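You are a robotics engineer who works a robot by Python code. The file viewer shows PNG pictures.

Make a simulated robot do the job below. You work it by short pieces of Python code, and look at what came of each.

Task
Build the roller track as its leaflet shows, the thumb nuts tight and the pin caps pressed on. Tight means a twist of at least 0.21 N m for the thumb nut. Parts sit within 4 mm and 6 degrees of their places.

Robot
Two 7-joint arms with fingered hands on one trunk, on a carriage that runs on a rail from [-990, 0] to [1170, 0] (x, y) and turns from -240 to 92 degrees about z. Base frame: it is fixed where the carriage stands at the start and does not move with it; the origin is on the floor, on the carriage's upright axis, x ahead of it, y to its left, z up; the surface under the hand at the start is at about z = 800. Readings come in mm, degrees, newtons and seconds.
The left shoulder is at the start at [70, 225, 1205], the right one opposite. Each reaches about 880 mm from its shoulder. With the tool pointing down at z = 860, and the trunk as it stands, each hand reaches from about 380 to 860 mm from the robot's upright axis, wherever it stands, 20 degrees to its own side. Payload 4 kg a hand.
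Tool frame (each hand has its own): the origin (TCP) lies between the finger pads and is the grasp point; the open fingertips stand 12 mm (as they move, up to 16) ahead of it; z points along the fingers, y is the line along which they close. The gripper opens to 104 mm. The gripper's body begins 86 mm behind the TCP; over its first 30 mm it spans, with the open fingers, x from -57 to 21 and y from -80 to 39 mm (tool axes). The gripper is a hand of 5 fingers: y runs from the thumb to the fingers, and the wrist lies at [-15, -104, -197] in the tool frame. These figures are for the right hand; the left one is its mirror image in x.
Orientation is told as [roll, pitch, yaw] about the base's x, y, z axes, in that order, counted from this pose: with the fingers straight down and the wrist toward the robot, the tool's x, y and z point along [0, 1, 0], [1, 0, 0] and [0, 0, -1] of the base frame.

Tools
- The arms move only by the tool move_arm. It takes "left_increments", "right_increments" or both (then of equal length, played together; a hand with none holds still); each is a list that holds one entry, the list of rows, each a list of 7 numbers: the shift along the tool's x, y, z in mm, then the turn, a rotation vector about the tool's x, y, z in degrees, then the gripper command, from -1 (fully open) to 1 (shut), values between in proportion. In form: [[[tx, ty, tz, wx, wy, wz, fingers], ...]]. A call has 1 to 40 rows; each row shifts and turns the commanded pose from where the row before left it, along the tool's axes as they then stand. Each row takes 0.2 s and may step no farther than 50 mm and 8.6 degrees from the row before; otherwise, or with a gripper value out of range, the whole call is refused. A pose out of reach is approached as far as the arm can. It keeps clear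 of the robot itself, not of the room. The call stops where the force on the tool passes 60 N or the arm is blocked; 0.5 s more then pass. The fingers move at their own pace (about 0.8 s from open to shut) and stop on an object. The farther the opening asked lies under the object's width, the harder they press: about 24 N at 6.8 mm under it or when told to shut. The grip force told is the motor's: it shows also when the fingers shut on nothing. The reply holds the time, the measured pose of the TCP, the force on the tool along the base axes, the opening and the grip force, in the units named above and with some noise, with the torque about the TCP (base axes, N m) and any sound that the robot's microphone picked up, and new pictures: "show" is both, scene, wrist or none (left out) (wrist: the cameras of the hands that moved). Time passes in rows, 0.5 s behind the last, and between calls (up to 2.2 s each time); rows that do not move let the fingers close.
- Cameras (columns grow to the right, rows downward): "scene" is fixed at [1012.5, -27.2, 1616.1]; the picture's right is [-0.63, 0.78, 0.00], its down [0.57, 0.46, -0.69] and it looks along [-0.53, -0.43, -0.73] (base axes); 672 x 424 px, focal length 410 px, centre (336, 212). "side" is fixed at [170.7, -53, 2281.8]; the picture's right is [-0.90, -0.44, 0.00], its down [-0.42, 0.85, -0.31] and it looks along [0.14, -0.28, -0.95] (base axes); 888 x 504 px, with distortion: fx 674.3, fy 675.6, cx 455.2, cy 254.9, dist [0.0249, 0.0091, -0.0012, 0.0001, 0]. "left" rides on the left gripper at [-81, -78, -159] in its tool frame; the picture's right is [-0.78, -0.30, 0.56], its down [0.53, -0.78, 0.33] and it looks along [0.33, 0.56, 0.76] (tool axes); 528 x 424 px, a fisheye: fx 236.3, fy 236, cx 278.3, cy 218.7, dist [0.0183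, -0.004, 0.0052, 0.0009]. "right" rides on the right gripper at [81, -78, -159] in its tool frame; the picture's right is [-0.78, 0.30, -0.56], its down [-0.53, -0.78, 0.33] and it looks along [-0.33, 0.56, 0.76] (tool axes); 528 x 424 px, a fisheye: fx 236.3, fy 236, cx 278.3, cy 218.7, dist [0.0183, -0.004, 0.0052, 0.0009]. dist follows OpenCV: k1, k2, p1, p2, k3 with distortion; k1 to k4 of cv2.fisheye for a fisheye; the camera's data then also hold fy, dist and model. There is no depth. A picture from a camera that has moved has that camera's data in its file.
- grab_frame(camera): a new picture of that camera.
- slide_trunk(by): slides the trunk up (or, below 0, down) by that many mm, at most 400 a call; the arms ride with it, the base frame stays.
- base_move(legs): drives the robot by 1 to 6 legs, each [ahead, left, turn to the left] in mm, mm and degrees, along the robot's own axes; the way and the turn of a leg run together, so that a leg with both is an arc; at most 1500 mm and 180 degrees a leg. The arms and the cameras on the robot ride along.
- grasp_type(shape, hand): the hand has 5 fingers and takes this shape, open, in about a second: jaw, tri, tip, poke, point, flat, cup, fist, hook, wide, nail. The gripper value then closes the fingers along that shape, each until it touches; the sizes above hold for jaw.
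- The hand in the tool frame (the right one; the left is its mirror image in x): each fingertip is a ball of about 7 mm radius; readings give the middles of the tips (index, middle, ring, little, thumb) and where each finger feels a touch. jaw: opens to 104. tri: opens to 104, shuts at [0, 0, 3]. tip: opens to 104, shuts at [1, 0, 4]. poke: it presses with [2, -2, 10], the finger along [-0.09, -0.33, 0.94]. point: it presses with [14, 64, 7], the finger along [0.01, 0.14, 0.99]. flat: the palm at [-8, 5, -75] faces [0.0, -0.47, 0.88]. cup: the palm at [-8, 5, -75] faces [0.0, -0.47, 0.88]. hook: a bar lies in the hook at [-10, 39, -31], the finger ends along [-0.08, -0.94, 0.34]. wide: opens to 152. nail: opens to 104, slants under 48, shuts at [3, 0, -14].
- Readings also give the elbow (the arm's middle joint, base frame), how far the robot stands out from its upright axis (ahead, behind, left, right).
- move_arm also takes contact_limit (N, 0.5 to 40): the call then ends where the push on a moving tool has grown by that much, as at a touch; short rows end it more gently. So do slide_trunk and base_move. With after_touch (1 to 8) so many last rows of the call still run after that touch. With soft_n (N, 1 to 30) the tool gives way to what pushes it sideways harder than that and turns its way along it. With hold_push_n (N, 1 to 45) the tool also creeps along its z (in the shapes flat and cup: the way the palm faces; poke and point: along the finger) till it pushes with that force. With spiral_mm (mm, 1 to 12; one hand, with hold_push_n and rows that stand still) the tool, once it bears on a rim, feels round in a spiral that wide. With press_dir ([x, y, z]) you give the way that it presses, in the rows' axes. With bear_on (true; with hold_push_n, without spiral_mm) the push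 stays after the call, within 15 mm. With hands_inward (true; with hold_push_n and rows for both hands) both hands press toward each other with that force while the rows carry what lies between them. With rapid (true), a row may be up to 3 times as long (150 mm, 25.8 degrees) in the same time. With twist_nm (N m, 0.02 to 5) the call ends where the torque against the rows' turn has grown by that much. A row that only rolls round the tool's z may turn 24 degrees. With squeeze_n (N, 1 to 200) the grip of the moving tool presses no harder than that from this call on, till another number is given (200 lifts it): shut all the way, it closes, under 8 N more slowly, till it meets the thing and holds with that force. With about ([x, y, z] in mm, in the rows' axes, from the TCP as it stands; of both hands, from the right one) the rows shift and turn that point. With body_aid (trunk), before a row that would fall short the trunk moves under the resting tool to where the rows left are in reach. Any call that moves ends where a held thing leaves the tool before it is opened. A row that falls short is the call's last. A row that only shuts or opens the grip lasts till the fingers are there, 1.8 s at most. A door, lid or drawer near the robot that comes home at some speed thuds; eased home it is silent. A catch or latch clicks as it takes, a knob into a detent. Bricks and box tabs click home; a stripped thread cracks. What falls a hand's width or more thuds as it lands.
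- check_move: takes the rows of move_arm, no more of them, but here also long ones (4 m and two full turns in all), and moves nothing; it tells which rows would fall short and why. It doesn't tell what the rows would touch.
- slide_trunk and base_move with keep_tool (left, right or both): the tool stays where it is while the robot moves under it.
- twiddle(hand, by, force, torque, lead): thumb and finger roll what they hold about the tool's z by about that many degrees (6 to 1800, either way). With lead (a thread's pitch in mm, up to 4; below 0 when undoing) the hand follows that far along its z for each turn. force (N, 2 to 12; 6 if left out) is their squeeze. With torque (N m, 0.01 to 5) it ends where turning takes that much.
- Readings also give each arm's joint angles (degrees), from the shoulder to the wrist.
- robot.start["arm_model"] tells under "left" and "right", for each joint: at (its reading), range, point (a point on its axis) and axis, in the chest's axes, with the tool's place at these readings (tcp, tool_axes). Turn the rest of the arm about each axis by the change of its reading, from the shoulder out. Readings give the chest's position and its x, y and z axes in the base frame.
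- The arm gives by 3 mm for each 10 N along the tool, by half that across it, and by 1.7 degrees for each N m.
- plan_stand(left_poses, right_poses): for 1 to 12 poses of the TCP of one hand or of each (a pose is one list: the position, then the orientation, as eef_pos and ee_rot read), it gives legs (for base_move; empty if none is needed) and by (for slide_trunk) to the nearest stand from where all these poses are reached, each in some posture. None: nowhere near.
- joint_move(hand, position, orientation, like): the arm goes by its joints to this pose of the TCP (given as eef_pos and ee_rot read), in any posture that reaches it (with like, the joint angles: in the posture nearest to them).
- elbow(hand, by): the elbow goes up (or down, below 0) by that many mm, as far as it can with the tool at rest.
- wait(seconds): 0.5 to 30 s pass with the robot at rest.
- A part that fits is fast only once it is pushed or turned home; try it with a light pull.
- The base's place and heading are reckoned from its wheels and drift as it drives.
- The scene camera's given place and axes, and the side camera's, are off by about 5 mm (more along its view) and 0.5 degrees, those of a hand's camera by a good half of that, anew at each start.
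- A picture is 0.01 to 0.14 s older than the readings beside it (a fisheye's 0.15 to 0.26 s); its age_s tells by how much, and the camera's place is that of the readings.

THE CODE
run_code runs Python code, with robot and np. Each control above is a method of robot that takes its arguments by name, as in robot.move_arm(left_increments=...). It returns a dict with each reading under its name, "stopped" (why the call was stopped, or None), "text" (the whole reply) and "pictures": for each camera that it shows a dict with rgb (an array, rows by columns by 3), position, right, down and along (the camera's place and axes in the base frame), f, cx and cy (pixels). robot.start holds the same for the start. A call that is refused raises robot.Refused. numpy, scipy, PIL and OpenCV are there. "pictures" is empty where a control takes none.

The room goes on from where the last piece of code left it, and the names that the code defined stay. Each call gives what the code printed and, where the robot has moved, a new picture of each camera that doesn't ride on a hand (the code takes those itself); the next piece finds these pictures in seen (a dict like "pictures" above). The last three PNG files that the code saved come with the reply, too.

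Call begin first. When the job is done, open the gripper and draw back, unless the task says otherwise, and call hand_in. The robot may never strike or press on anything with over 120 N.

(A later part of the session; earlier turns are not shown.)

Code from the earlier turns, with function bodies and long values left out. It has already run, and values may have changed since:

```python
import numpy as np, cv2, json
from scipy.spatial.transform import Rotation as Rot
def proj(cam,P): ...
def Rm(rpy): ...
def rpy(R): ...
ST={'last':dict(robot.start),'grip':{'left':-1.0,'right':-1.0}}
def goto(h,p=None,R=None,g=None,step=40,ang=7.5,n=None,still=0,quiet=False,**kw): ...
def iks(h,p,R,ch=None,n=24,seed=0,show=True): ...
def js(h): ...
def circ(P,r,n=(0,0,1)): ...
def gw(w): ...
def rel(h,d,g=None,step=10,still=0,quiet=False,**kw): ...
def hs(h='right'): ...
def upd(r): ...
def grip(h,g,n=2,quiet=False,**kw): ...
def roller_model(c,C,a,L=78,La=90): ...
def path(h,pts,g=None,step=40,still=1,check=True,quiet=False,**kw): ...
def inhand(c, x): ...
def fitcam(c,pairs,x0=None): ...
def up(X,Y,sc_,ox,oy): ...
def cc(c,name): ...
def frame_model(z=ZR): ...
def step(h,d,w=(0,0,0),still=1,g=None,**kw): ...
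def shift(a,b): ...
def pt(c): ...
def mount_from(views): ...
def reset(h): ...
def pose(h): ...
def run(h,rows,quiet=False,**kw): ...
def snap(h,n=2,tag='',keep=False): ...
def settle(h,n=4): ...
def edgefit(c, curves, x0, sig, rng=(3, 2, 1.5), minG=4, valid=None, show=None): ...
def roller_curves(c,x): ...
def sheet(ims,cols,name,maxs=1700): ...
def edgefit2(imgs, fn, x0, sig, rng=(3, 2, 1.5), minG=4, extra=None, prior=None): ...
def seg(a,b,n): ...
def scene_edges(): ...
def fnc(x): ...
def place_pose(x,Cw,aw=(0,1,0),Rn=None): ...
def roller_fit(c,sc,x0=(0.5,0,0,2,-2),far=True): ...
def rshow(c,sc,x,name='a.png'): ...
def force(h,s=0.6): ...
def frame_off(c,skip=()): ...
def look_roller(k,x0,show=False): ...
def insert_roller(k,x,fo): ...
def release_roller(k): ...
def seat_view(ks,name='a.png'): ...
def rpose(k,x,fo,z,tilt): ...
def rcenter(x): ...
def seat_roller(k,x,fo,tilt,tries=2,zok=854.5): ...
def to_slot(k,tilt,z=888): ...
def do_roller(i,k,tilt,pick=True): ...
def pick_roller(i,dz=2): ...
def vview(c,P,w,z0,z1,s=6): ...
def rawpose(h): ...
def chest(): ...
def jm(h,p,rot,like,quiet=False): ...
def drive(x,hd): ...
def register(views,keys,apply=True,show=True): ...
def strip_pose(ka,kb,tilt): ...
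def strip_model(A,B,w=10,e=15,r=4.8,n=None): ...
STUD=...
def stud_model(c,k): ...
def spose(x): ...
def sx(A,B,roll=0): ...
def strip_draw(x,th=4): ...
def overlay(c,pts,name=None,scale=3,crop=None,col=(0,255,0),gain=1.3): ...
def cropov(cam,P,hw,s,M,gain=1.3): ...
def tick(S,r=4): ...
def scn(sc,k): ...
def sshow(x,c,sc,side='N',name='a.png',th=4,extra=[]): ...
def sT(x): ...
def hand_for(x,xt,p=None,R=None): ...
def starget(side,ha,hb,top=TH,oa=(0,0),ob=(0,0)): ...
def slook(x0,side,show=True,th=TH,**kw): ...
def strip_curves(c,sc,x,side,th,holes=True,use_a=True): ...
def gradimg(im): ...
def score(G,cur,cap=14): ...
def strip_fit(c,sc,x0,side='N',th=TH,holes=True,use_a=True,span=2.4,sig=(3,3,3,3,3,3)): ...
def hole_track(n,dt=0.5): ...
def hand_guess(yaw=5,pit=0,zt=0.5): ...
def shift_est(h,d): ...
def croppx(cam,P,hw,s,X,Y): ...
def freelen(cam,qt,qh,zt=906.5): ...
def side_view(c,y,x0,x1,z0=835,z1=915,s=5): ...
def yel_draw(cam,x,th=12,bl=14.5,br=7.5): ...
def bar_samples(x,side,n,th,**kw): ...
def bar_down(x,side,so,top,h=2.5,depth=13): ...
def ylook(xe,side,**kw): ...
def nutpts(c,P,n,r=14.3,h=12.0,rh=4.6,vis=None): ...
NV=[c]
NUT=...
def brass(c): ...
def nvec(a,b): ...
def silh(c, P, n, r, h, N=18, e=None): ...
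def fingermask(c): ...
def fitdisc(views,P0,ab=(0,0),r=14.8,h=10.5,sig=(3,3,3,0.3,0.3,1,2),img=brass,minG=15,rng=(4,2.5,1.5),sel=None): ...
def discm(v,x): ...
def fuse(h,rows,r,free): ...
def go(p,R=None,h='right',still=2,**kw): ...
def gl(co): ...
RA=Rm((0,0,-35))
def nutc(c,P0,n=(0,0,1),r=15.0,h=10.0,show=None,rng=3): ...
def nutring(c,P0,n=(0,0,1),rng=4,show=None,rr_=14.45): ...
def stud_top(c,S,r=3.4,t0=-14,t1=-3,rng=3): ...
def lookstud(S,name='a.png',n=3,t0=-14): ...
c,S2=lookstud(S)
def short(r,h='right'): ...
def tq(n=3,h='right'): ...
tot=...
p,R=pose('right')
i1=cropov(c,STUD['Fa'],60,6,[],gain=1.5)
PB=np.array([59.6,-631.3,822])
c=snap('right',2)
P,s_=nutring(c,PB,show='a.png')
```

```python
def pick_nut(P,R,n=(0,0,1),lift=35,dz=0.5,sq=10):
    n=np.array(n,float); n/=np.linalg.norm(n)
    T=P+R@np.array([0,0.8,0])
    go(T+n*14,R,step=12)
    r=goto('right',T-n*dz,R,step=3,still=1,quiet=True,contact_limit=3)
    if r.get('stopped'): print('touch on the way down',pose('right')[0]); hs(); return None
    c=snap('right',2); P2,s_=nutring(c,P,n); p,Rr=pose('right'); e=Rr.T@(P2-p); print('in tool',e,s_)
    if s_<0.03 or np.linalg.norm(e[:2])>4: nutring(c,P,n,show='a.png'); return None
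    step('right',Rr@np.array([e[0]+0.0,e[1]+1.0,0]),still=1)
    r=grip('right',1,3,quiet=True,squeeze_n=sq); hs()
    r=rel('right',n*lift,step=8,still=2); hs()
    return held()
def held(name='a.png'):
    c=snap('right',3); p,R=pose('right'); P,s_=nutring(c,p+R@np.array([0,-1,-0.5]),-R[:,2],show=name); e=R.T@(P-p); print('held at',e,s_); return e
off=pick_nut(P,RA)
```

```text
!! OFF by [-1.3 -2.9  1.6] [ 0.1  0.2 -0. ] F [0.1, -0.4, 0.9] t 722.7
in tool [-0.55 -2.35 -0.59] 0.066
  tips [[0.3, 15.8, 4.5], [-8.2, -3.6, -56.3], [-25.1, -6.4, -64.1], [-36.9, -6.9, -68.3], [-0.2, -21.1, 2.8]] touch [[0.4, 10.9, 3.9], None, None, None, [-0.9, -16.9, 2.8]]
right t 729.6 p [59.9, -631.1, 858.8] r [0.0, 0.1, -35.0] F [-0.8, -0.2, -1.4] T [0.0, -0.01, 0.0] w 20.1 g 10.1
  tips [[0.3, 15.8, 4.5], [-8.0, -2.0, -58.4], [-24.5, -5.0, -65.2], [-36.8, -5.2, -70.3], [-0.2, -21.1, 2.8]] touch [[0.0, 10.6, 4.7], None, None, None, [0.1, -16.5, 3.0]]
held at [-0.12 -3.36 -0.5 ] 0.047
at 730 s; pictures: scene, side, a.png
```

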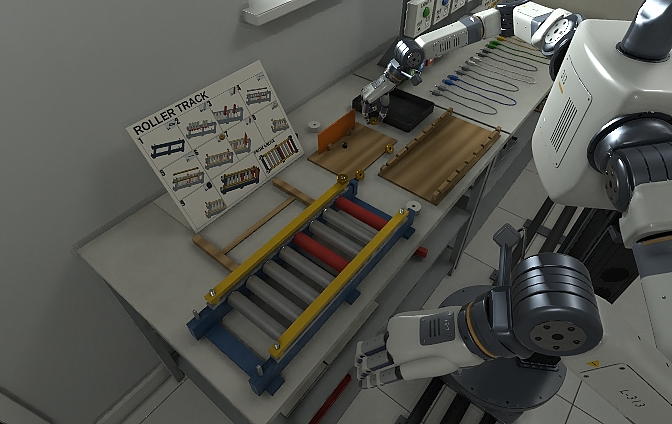

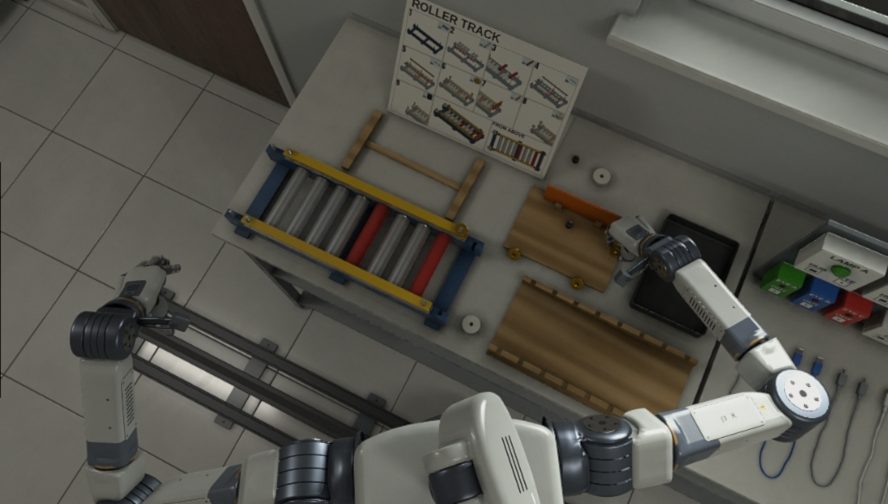

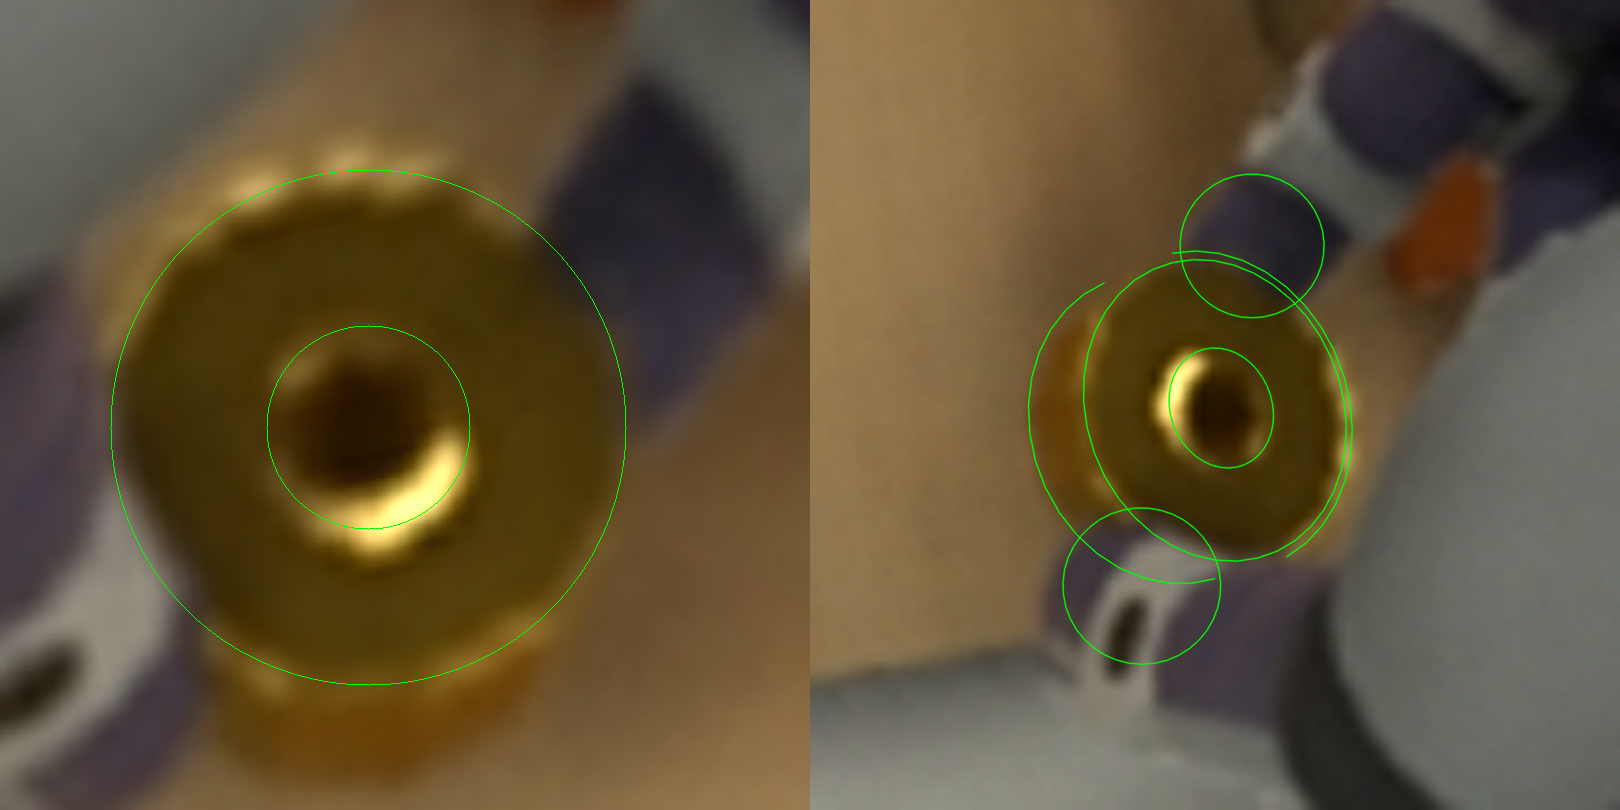

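```python
S=STUD['Na']; RS=Rm((0,0,0))
for yw in (10,0,-20,-45): print(yw); o=iks('right',(S[0],S[1],906),(0,0,yw),n=10)
p,R=pose('right')
r=path('right',[((p[0],p[1],965),RA),((250,-480,965),Rm((0,0,-15))),((S[0],S[1],965),RS),((S[0],S[1],955),RS)],step=30,still=3); js('right'); hs()
if r is not None:
    c,S2=lookstud(S); off=held('b.png')
```

```text
10
  mg 24 [  93.   27. -113.  120. -122.   38. -141.] elbow [  20. -513. 1214.]
  mg 24 [ 50.  27. -66. 120.  53. -73.  11.] elbow [ -12. -453. 1007.]
  mg 6 [  23.    5.  -36.  120. -144.   98.  166.] elbow [  38. -313.  897.]
0
  mg 21 [  86.   28. -105.  123. -130.   50. -130.] elbow [  14. -513. 1176.]
  mg 21 [ 53.  27. -71. 123.  46. -73.  26.] elbow [ -10. -462. 1020.]
  mg 2 [  18.    1.  -34.  123. -155.  100.  170.] elbow [  49. -276.  885.]
-20
  mg 18 [ 52.  24. -73. 126.  32. -85.  49.] elbow [   8. -455. 1011.]
  mg 18 [  83.   25. -103.  126. -141.   67. -106.] elbow [  35. -508. 1160.]
-45
  mg 19 [  94.   13. -113.  125. -137.   79.  -70.] elbow [ 103. -492. 1220.]
  mg 18 [ 64.  18. -88. 125.  29. -97.  85.] elbow [  58. -475. 1061.]
  mg 7 [  20.   -0.  -50.  125.   -7. -108.   34.] elbow [  59. -275.  887.]
right t 734.5 p [378.9, -326.0, 953.3] r [-0.1, 0.2, 0.0] F [0.0, 0.2, -0.6] T [-0.04, -0.02, -0.01] w 20.1 g 9.7
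right q [53.7, 24.2, -63.6, 124.4, 49.7, -81.7, 25.3] elbow [5.2, -460.0, 1024.3]
  tips [[0.3, 15.8, 4.5], [-8.0, -2.0, -58.4], [-24.5, -5.0, -65.2], [-36.8, -5.2, -70.3], [-0.2, -21.1, 2.8]] touch [[0.6, 11.1, 4.3], None, None, None, [0.7, -17.3, 3.2]]
stud d [-0.9   1.45] {'n': [(30, 40)], 'med': 0.45, 'sd': array([0.17, 0.19])}
held at [-0.75 -3.5  -0.5 ] 0.035
at 735 s; pictures: scene, side, a.png, b.png
```

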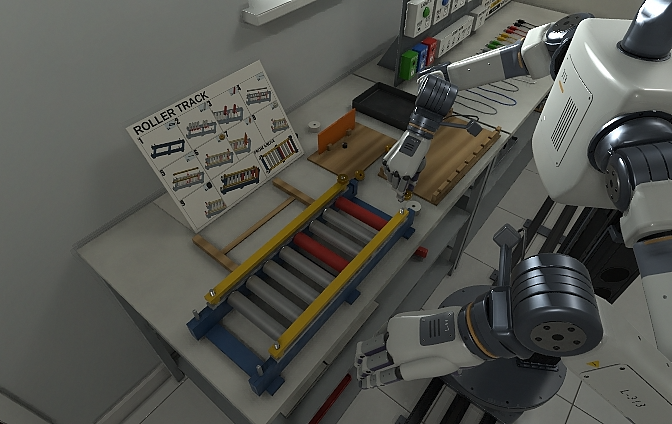

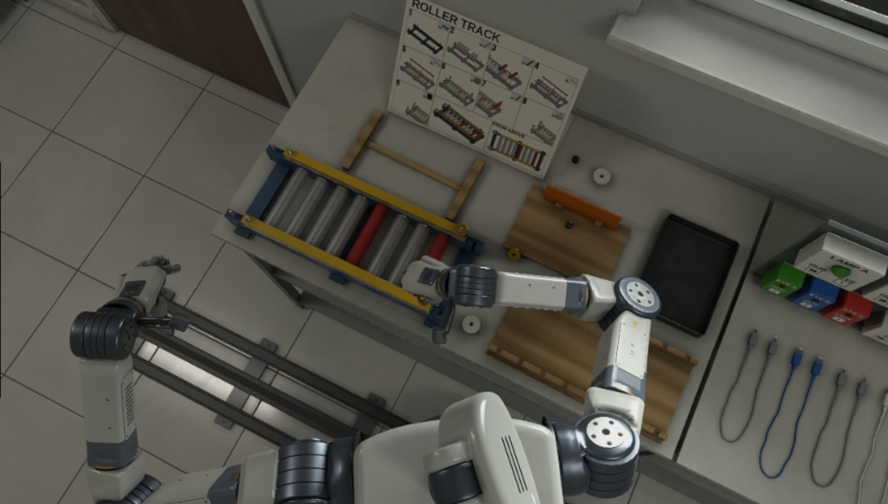

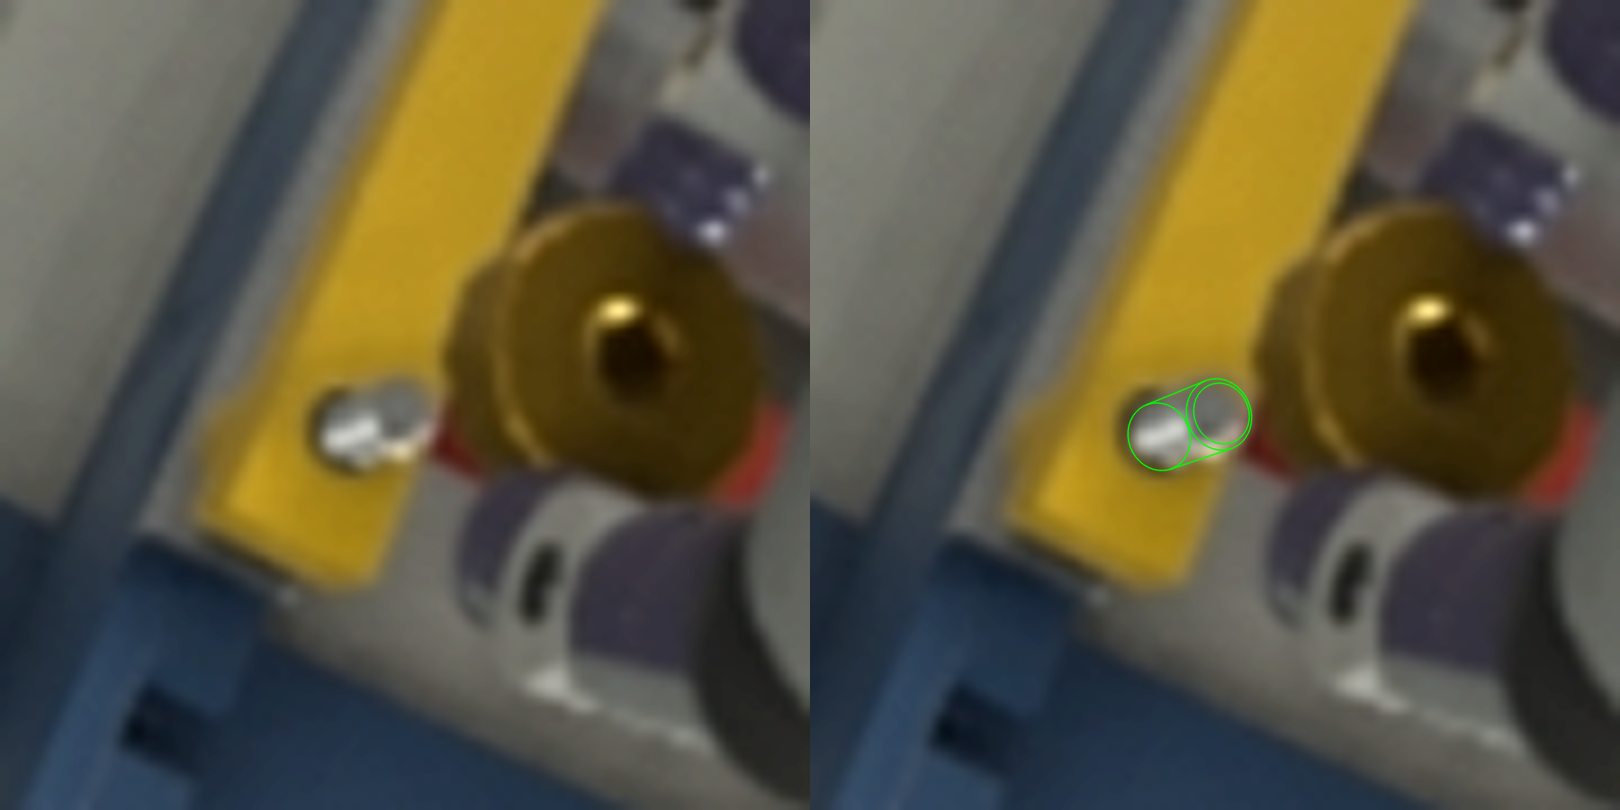

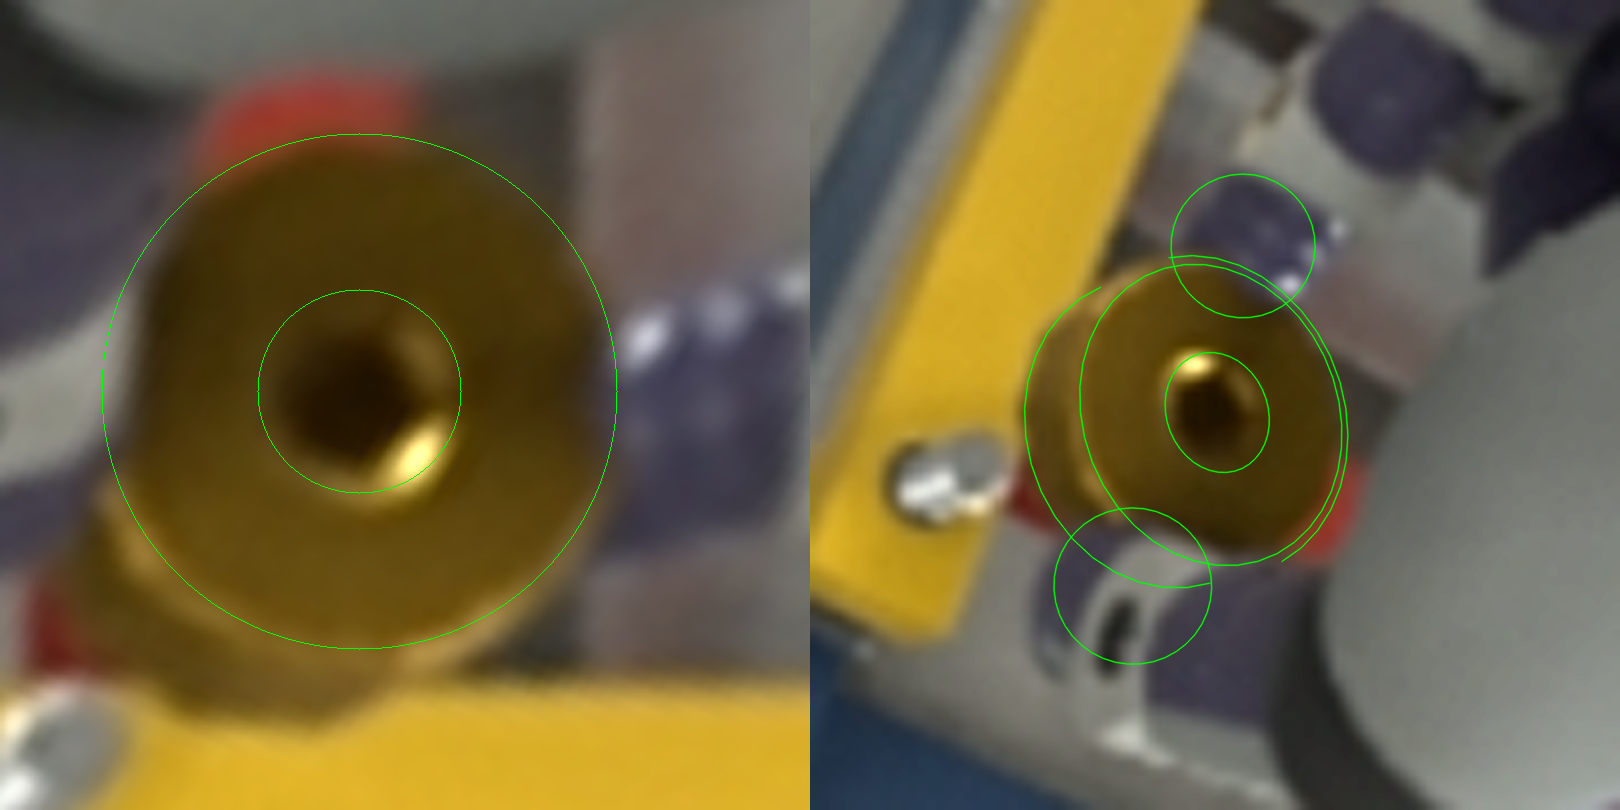

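```python
def nullxy(n=4,lim=1.2,k=0.17):
    for i in range(n):
        F,T=tq(1)
        if np.hypot(*F[:2])<lim: break
        d=np.clip(F*k,-0.8,0.8); d[2]=0; step('right',d,still=1)
    return F
def set_nut(S2,off,RS):
    T=S2-RS@np.array([off[0],off[1],0])
    go((T[0],T[1],928),RS,step=12)
    for i in range(4):
        z=pose('right')[0][2]
        r=rel('right',(0,0,907.5-z),step=1.5,contact_limit=3,quiet=True); F,Tq=tq(1); print('z',pose('right')[0],'F',F,r.get('stopped') is not None)
        if not r.get('stopped'): break
        if np.hypot(*F[:2])>1.2: print(' null',nullxy())
        if pose('right')[0][2]<912 or np.hypot(*F[:2])<1.2: break
    hs(); return held()
e=set_nut(S2+[0,0.3,0],(-0.2,-3.3),RS)
```

```text
z [ 381.55 -324.66  910.13] F [ 0.38 -0.78  1.12] True
  tips [[0.1, 16.3, 4.1], [-8.0, -2.0, -58.4], [-24.5, -5.0, -65.2], [-36.8, -5.2, -70.3], [-0.2, -21.1, 2.8]] touch [[0.2, 11.4, 4.8], None, None, None, [-0.5, -17.1, 2.8]]
held at [-0.75 -3.   -0.5 ] 0.031
at 740 s; pictures: scene, side, a.png
```

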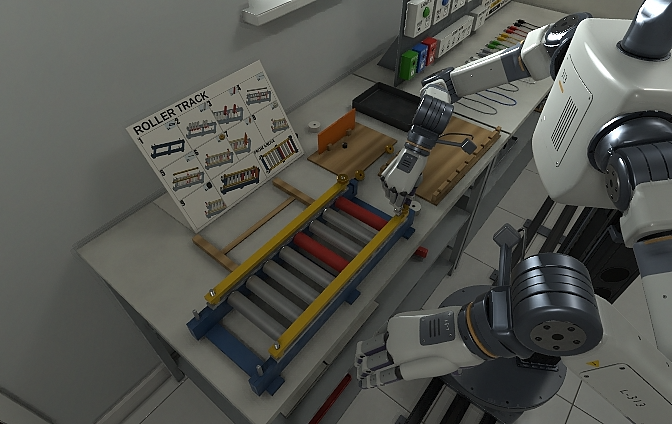

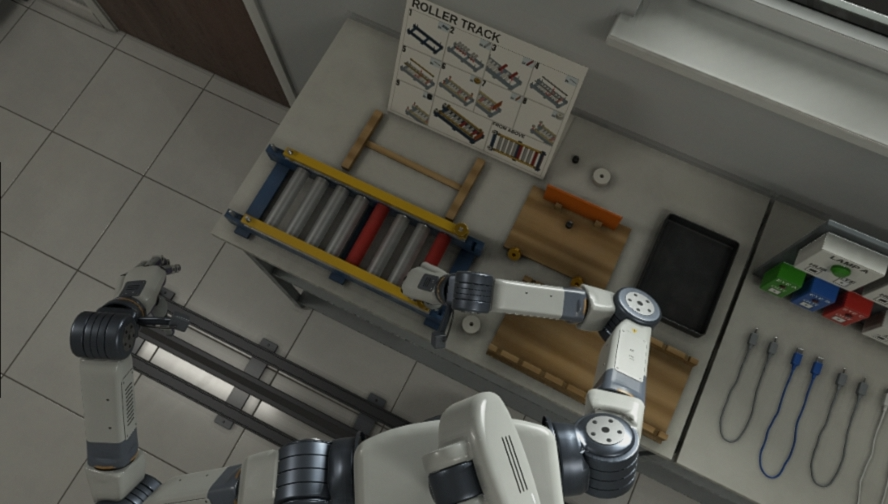

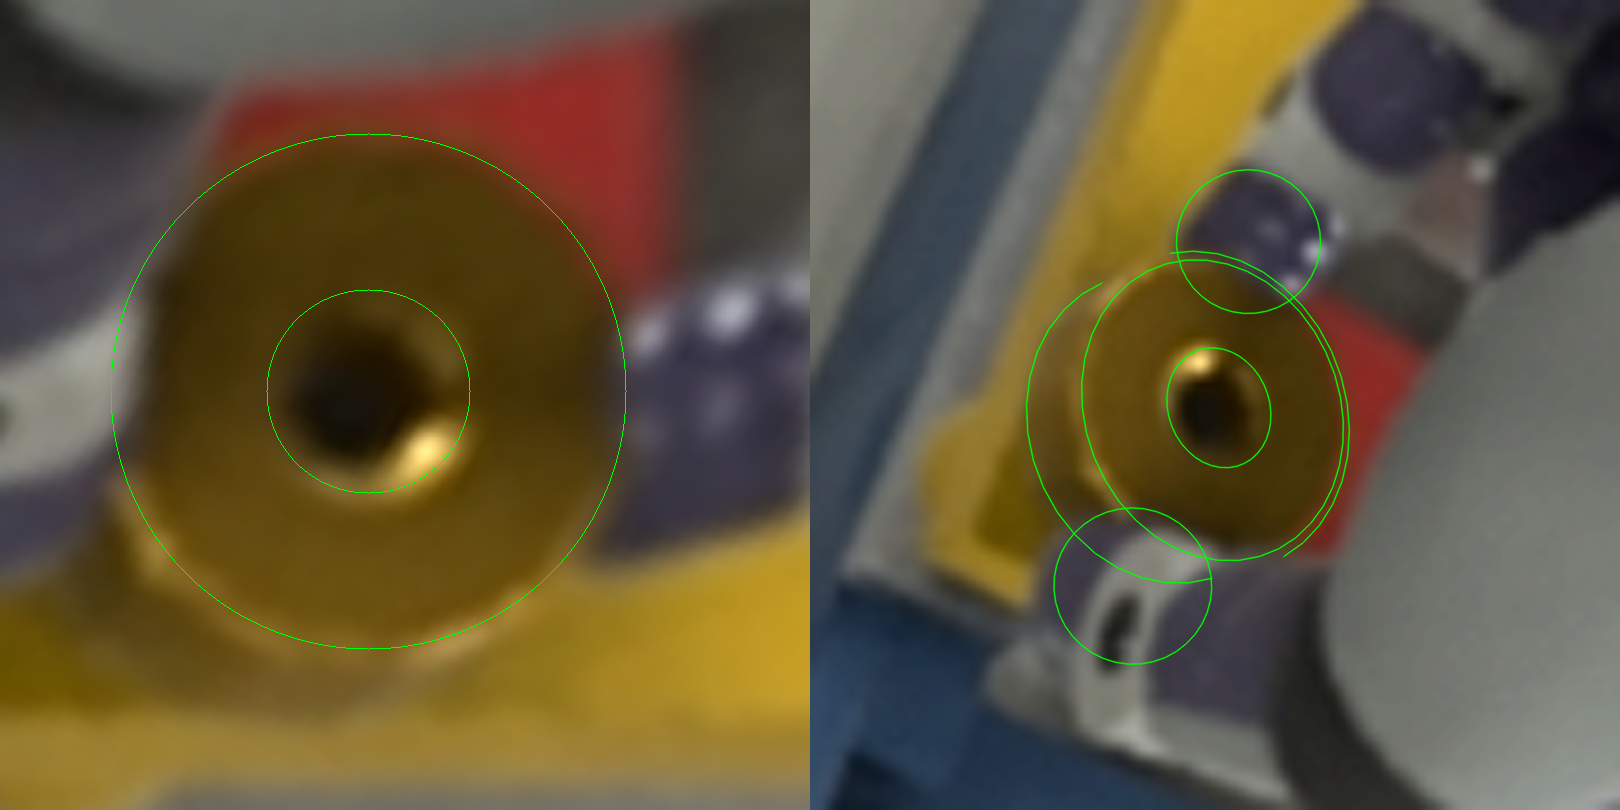

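```python
def run_down(e,calls=2):
    R=pose('right')[1]
    grip('right',gw(38),2,quiet=True)
    step('right',R@np.array([e[0]+0.3,e[1]+0.7,0.5]),still=1)
    tot=0
    for i in range(calls):
        r=upd(robot.twiddle(hand='right',by=720,force=8,torque=0.1,lead=1.4)); reset('right'); short(r); ST['grip']['right']=gw(r['right_width'])
        tot+=r.get('fingers rolled',0); e=held()
        if r.get('stopped'): break
    print('rolled',tot); return e
e=run_down(e)
```

```text
time_s: 782.3 | right_eef_pos: [379.5, -325.5, 907.5] | right_ee_rot: [-0.1, 0.1, 0.0] | right_force: [-0.8, -0.5, 0.3] | right_mean force: [0.78, -0.25, 0.14] | right_ft_torque: [0.04, 0.0, 0.01] | right_width: 27.2 | right_grasp_force: 0.0 | right_fingertips: [[8.6, 20.7, 3.5], [-9.2, -3.7, -50.8], [-25.7, -5.9, -59.2], [-37.5, -7.1, -64.7], [-7.1, -21.9, 2.4]] | right_joint angles: [48.7, 25.6, -66.9, 122.3, 44.1, -76.3, 23.3] | fingers rolled: 723.0 | strokes: 19
held at [-1.    0.25 -0.5 ] 0.036
time_s: 805.1 | right_eef_pos: [380.0, -325.8, 905.2] | right_ee_rot: [-0.1, 0.1, 0.0] | right_force: [-0.4, 1.0, -0.6] | right_mean force: [-1.31, 0.14, 0.07] | right_ft_torque: [-0.01, -0.02, 0.0] | right_width: 29.3 | right_grasp_force: 0.2 | right_fingertips: [[-0.4, 24.2, 4.7], [-9.2, -3.7, -50.8], [-25.7, -5.9, -59.2], [-37.5, -7.1, -64.7], [-0.4, -23.0, 2.9]] | right_joint angles: [48.6, 25.6, -67.0, 122.2, 44.0, -76.0, 23.1] | fingers rolled: 421.0 | strokes: 10 | stopped: the twist at the wrist rose to the torque asked for
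held at [-0.25 -0.5  -0.5 ] 0.033
rolled 1144.0
at 805 s; pictures: scene, side, a.png
```

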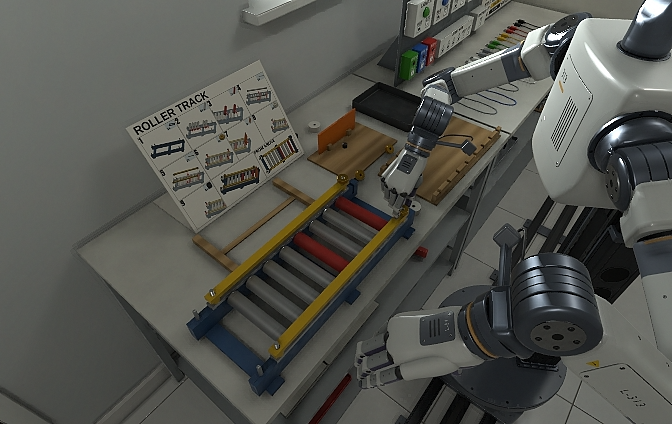

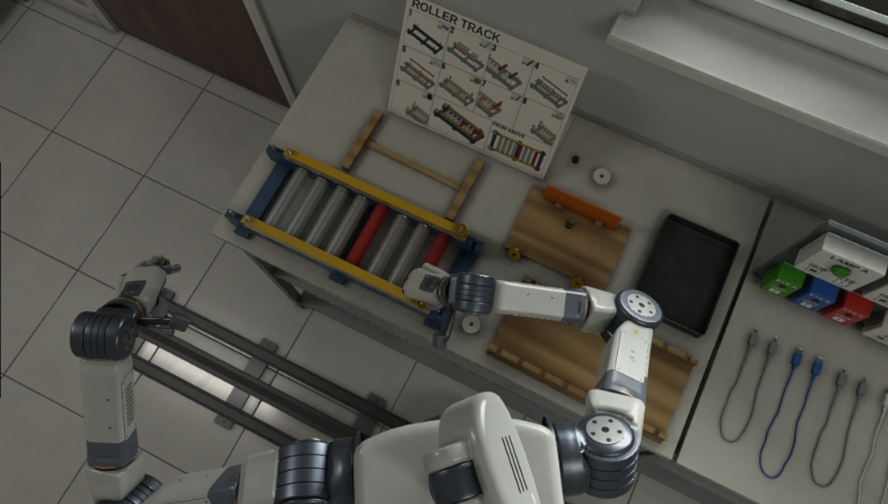

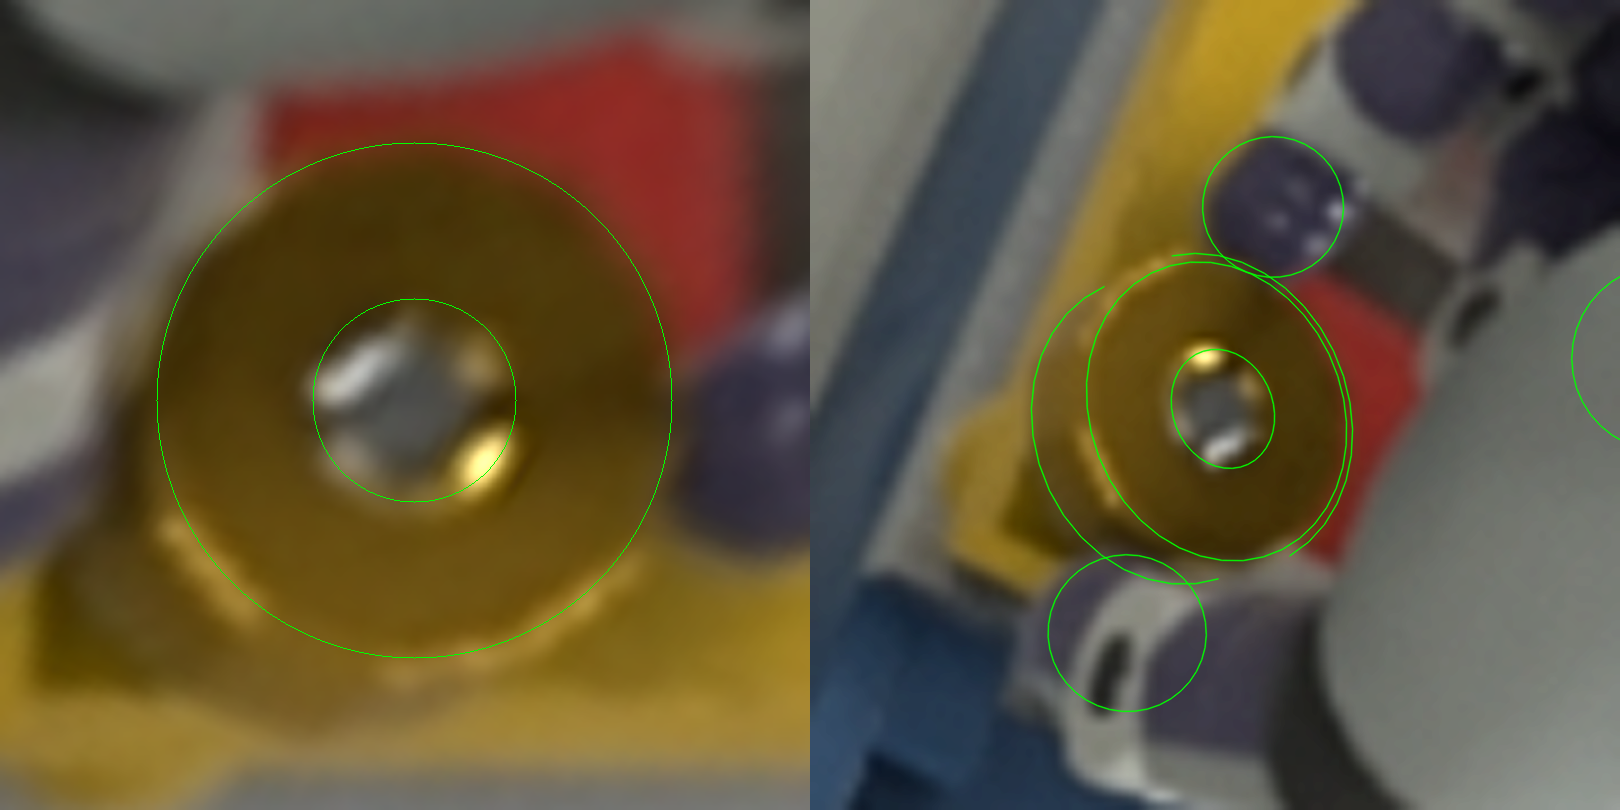

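```python
def tighten(goal=0.285,maxdeg=48):
    r=grip('right',1,3,quiet=True,squeeze_n=22); hs(); tot=0; log=[]
    while tot<maxdeg:
        d=3 if not log or log[-1][1]<0.22 else 2
        r=step('right',(0,0,0),(0,0,-d),still=2); tot+=d
        if r.get('stopped'): print(r['stopped']); break
        F,T=tq(1); t=(T[2]+r['right_ft_torque'][2])/2
        if t>0.24: F,T=tq(4); t=T[2]
        log.append((tot,round(float(t),2),round(float(np.linalg.norm(F)),1)))
        for k in r:
            if 'sound' in k or 'heard' in k: print(k,r[k])
        if t>=goal or np.linalg.norm(F)>10: break
    print(log); hs(); js('right'); return t
t=tighten()
e=held()
```

```text
tips [[1.6, 18.4, 4.7], [-8.1, -4.2, -55.2], [-25.9, -6.9, -62.7], [-35.6, -8.3, -68.4], [0.3, -18.3, 3.1]] touch [[1.5, 13.8, 4.1], None, None, None, [0.3, -14.4, 3.2]]
[(3, 0.07, 2.1), (6, 0.15, 2.5), (9, 0.18, 3.7), (12, 0.18, 4.7), (15, 0.21, 4.0), (18, 0.23, 4.9), (20, 0.22, 4.7), (22, 0.23, 4.0), (24, 0.15, 4.0), (27, 0.15, 2.9), (30, 0.18, 0.5), (33, 0.23, 1.1), (35, 0.29, 0.4)]
  tips [[0.3, 17.9, 3.7], [-7.6, -1.9, -58.6], [-25.4, -3.9, -66.6], [-37.4, -4.7, -70.1], [0.0, -19.0, 2.7]] touch [[0.4, 15.7, 3.9], None, None, None, [1.4, -14.4, 3.7]]
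right q [43.0, 17.1, -68.0, 125.5, 19.2, -97.8, 54.9] elbow [26.3, -419.4, 964.8]
held at [ 0.22 -0.24 -0.5 ] 0.051
at 827 s; pictures: scene, side, a.png
```

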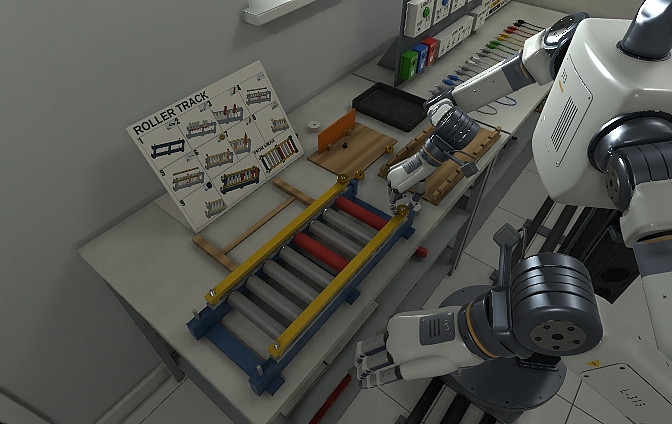

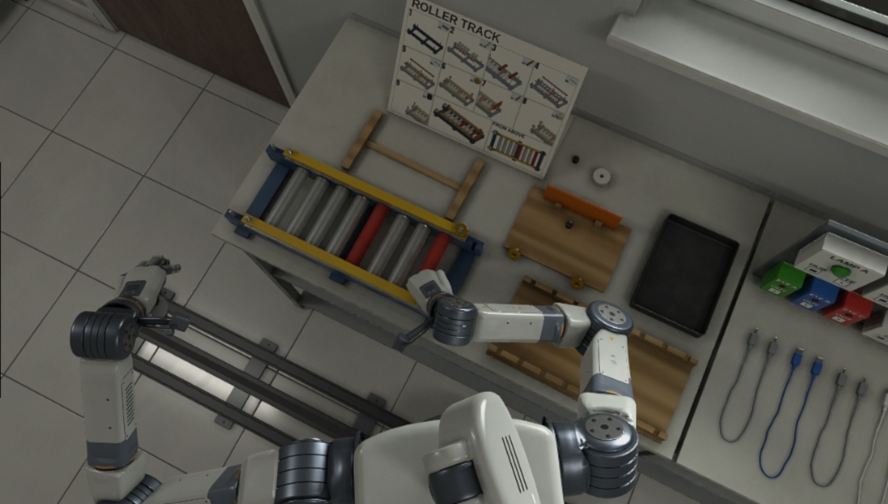

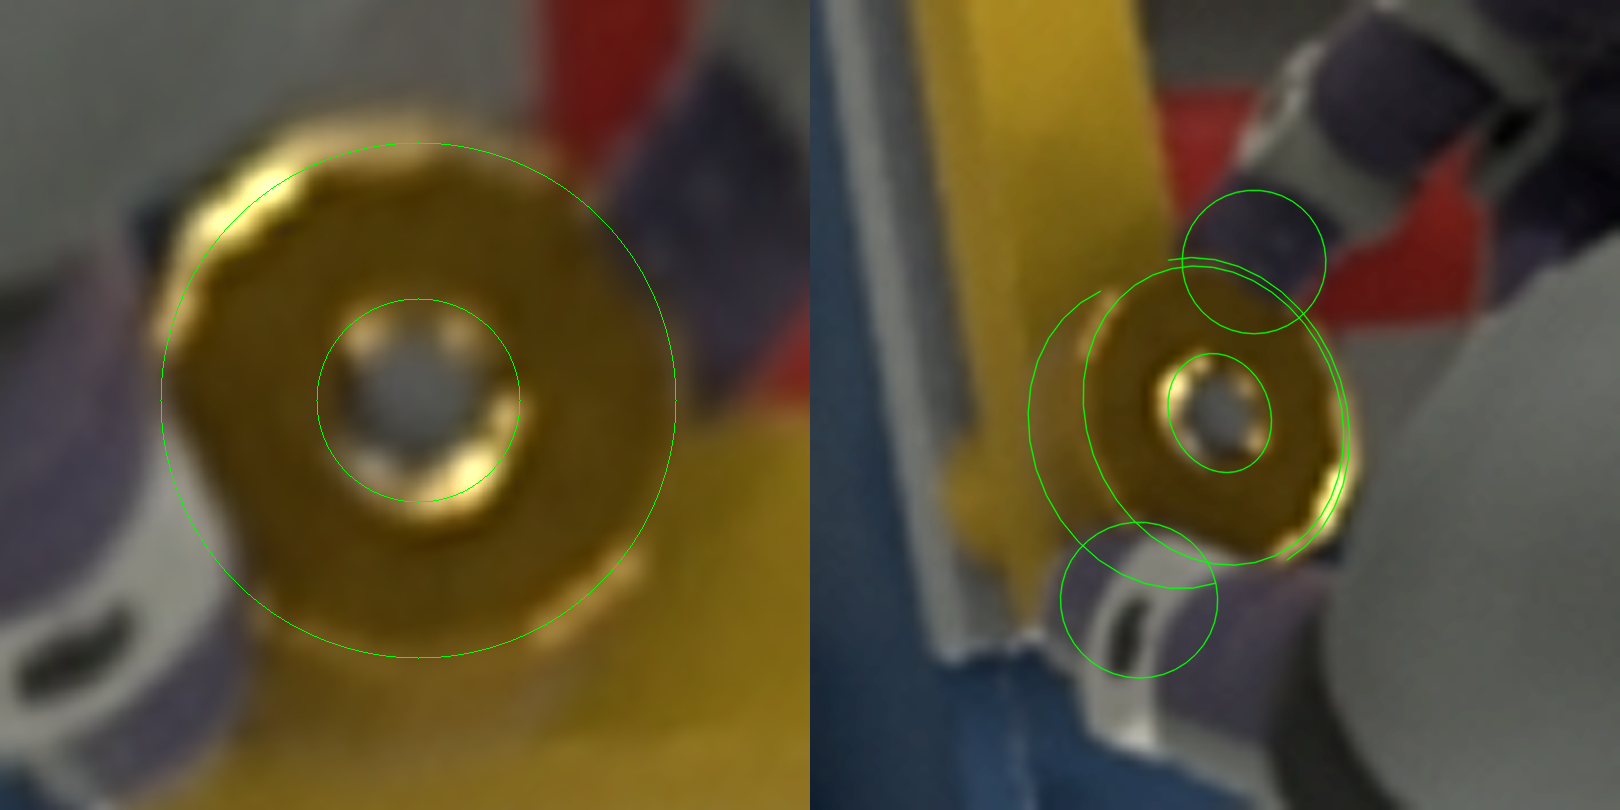

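```python
r=grip('right',gw(50),3); reset('right')
r=rel('right',(0,0,55),step=15,still=1)
NV2=[]
for p,rot in [((258,-500,930),(0,0,0)),((258,-515,870),(-15,0,0)),((258,-512,850),(-30,0,0))]:
    r=path('right',[(p,rot)],step=30,still=3)
    if r is None: break
    NV2.append(snap('right',3)); js('right')
print(pose('right'))
sheet([cropov(v,NUT['C'],40,7,[],gain=1.6) for v in NV2]+[cv2.resize(NV2[-1]['rgb'],(560,450))],2,'a.png')
```

```text
right t 828.6 p [380.1, -327.9, 905.1] r [-0.1, -0.2, -34.9] F [-0.1, 0.4, 0.9] T [0.0, 0.0, 0.0] w 50.6 g 0.1
right t 829.9 p [378.8, -324.9, 961.1] r [-0.1, -0.2, -34.9] F [-0.4, -0.2, -0.6] T [0.01, 0.02, 0.02] w 50.3 g 0.0
right t 832.2 p [256.6, -500.7, 930.9] r [0.1, 0.1, -0.1] F [-0.5, 0.1, 0.5] T [0.0, 0.0, -0.01] w 50.3 g 0.0
right q [43.6, 49.8, -45.6, 114.7, 71.9, -69.4, -9.0] elbow [-151.0, -448.7, 1048.2]
right t 833.5 p [259.2, -515.9, 872.2] r [-15.1, 0.1, 0.1] F [-0.6, 0.0, -0.2] T [-0.01, 0.01, 0.01] w 50.3 g 0.0
right q [36.5, 49.7, -50.4, 117.3, 49.7, -60.5, -9.2] elbow [-159.4, -429.8, 1026.2]
right t 834.6 p [259.1, -512.7, 849.0] r [-29.9, 0.0, 0.0] F [-0.3, -0.3, 0.3] T [0.01, 0.01, 0.0] w 50.3 g 0.1
right q [30.1, 48.8, -54.3, 122.2, 24.4, -58.2, -3.6] elbow [-164.5, -411.0, 1008.0]
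(array([ 258.47, -511.97,  849.47]), array([[ 0.  ,  1.  , -0.  ],
       [ 0.87, -0.  , -0.5 ],
       [-0.5 ,  0.  , -0.87]]))
at 835 s; pictures: scene, side, a.png
```

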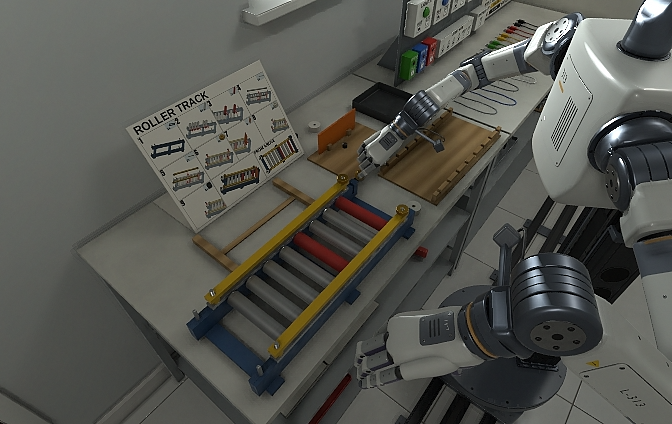

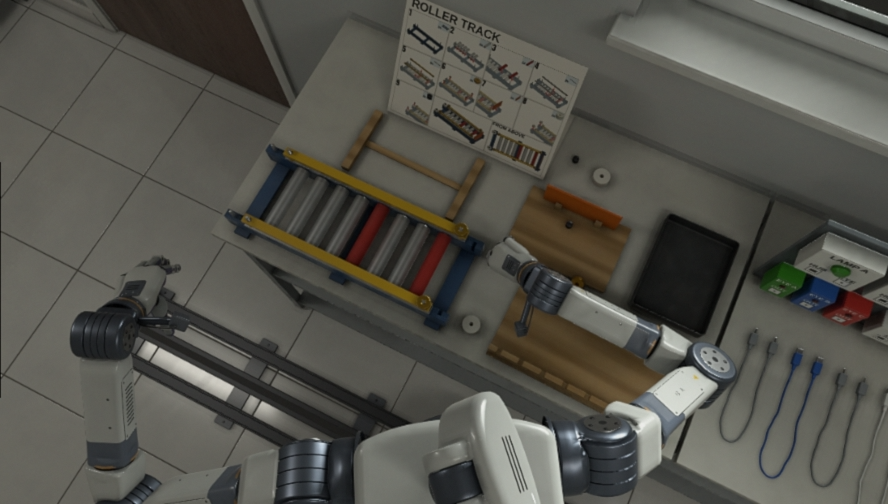

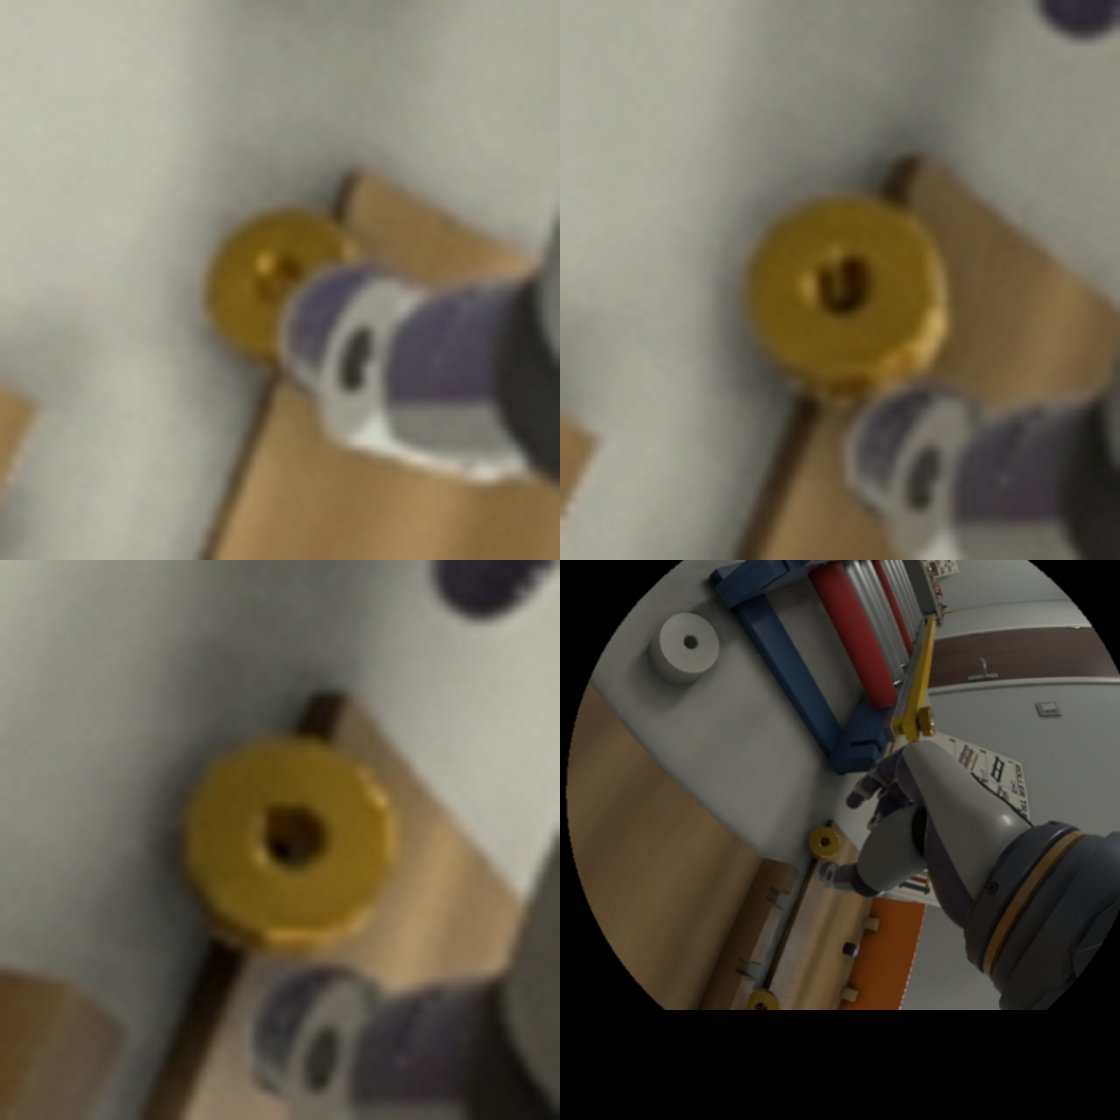

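```python
def axn(t,a): return Rot.from_euler('z',a,degrees=True).apply([0,np.sin(np.radians(t)),np.cos(np.radians(t))])
def fitnut(views,P0,t0=48,a0=0,h=8.5,name='a.png',cols=4):
    offs=[]
    n0=axn(t0,a0)
    def mod(v,P,n,h): 
        return [proj(v,k) for k in silh(v,P-n*0.7,n,14.6,h-1.4,20)]
    for v in views:
        G=[gradimg(brass(v))]; q=mod(v,P0,n0,h)
        b=max((score(G,[(0,k+[a,b]) for k in q],60),a,b) for a in np.arange(-5,5.1,0.5) for b in np.arange(-5,5.1,0.5)); offs+=b[1:]
    def fn(x):
        n=axn(x[3],x[4]); return [(i,k+x[6+2*i:8+2*i]) for i,v in enumerate(views) for k in mod(v,x[:3],n,x[5])]
    x0=[*P0,t0,a0,h,*offs]
    x,info=edgefit2([brass(v) for v in views],fn,x0,[5,5,5,15,15,1]+[1.0]*len(offs),rng=(2,1.5,1.5),minG=15,prior=[*P0,t0,a0,h]+[0]*len(offs))
    n=axn(x[3],x[4]); ims=[]
    for i,v in enumerate(views):
        w=dict(v); w['cx']=v['cx']+x[6+2*i]; w['cy']=v['cy']+x[7+2*i]
        ims.append(cropov(w,x[:3],28,7,silh(w,x[:3]-n*0.7,n,14.6,x[5]-1.4)+[circ(x[:3],14,n),circ(x[:3],5.6,n)],gain=1.6))
    sheet(ims,cols,name); print(x[:6],x[6:].round(1),info['med'],info['sd'][:6]); return x[:3],n
PC,nC=fitnut(NV+NV2[1:],np.array([258,-530.5,815.]))
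PD,nD=fitnut(NV,np.array([102,-530.5,815.]),name='b.png')
```

```text
[ 259.53 -534.61  814.08   46.91    2.67    8.09] [-1.1 -0.  -0.9  2.9  0.1  0.9  0.1 -0.8  0.1  1.1  0.6  0.9] 0.15 [0.98 0.82 0.84 0.9  1.46 0.45]
[ 102.15 -532.72  815.33   43.56   -0.94    8.92] [-0.4  0.2  0.   1.3  0.5  0.4  0.6 -0.6] 0.15 [0.65 0.62 1.05 1.04 0.84 0.4 ]
at 835 s; pictures: a.png, b.png
```

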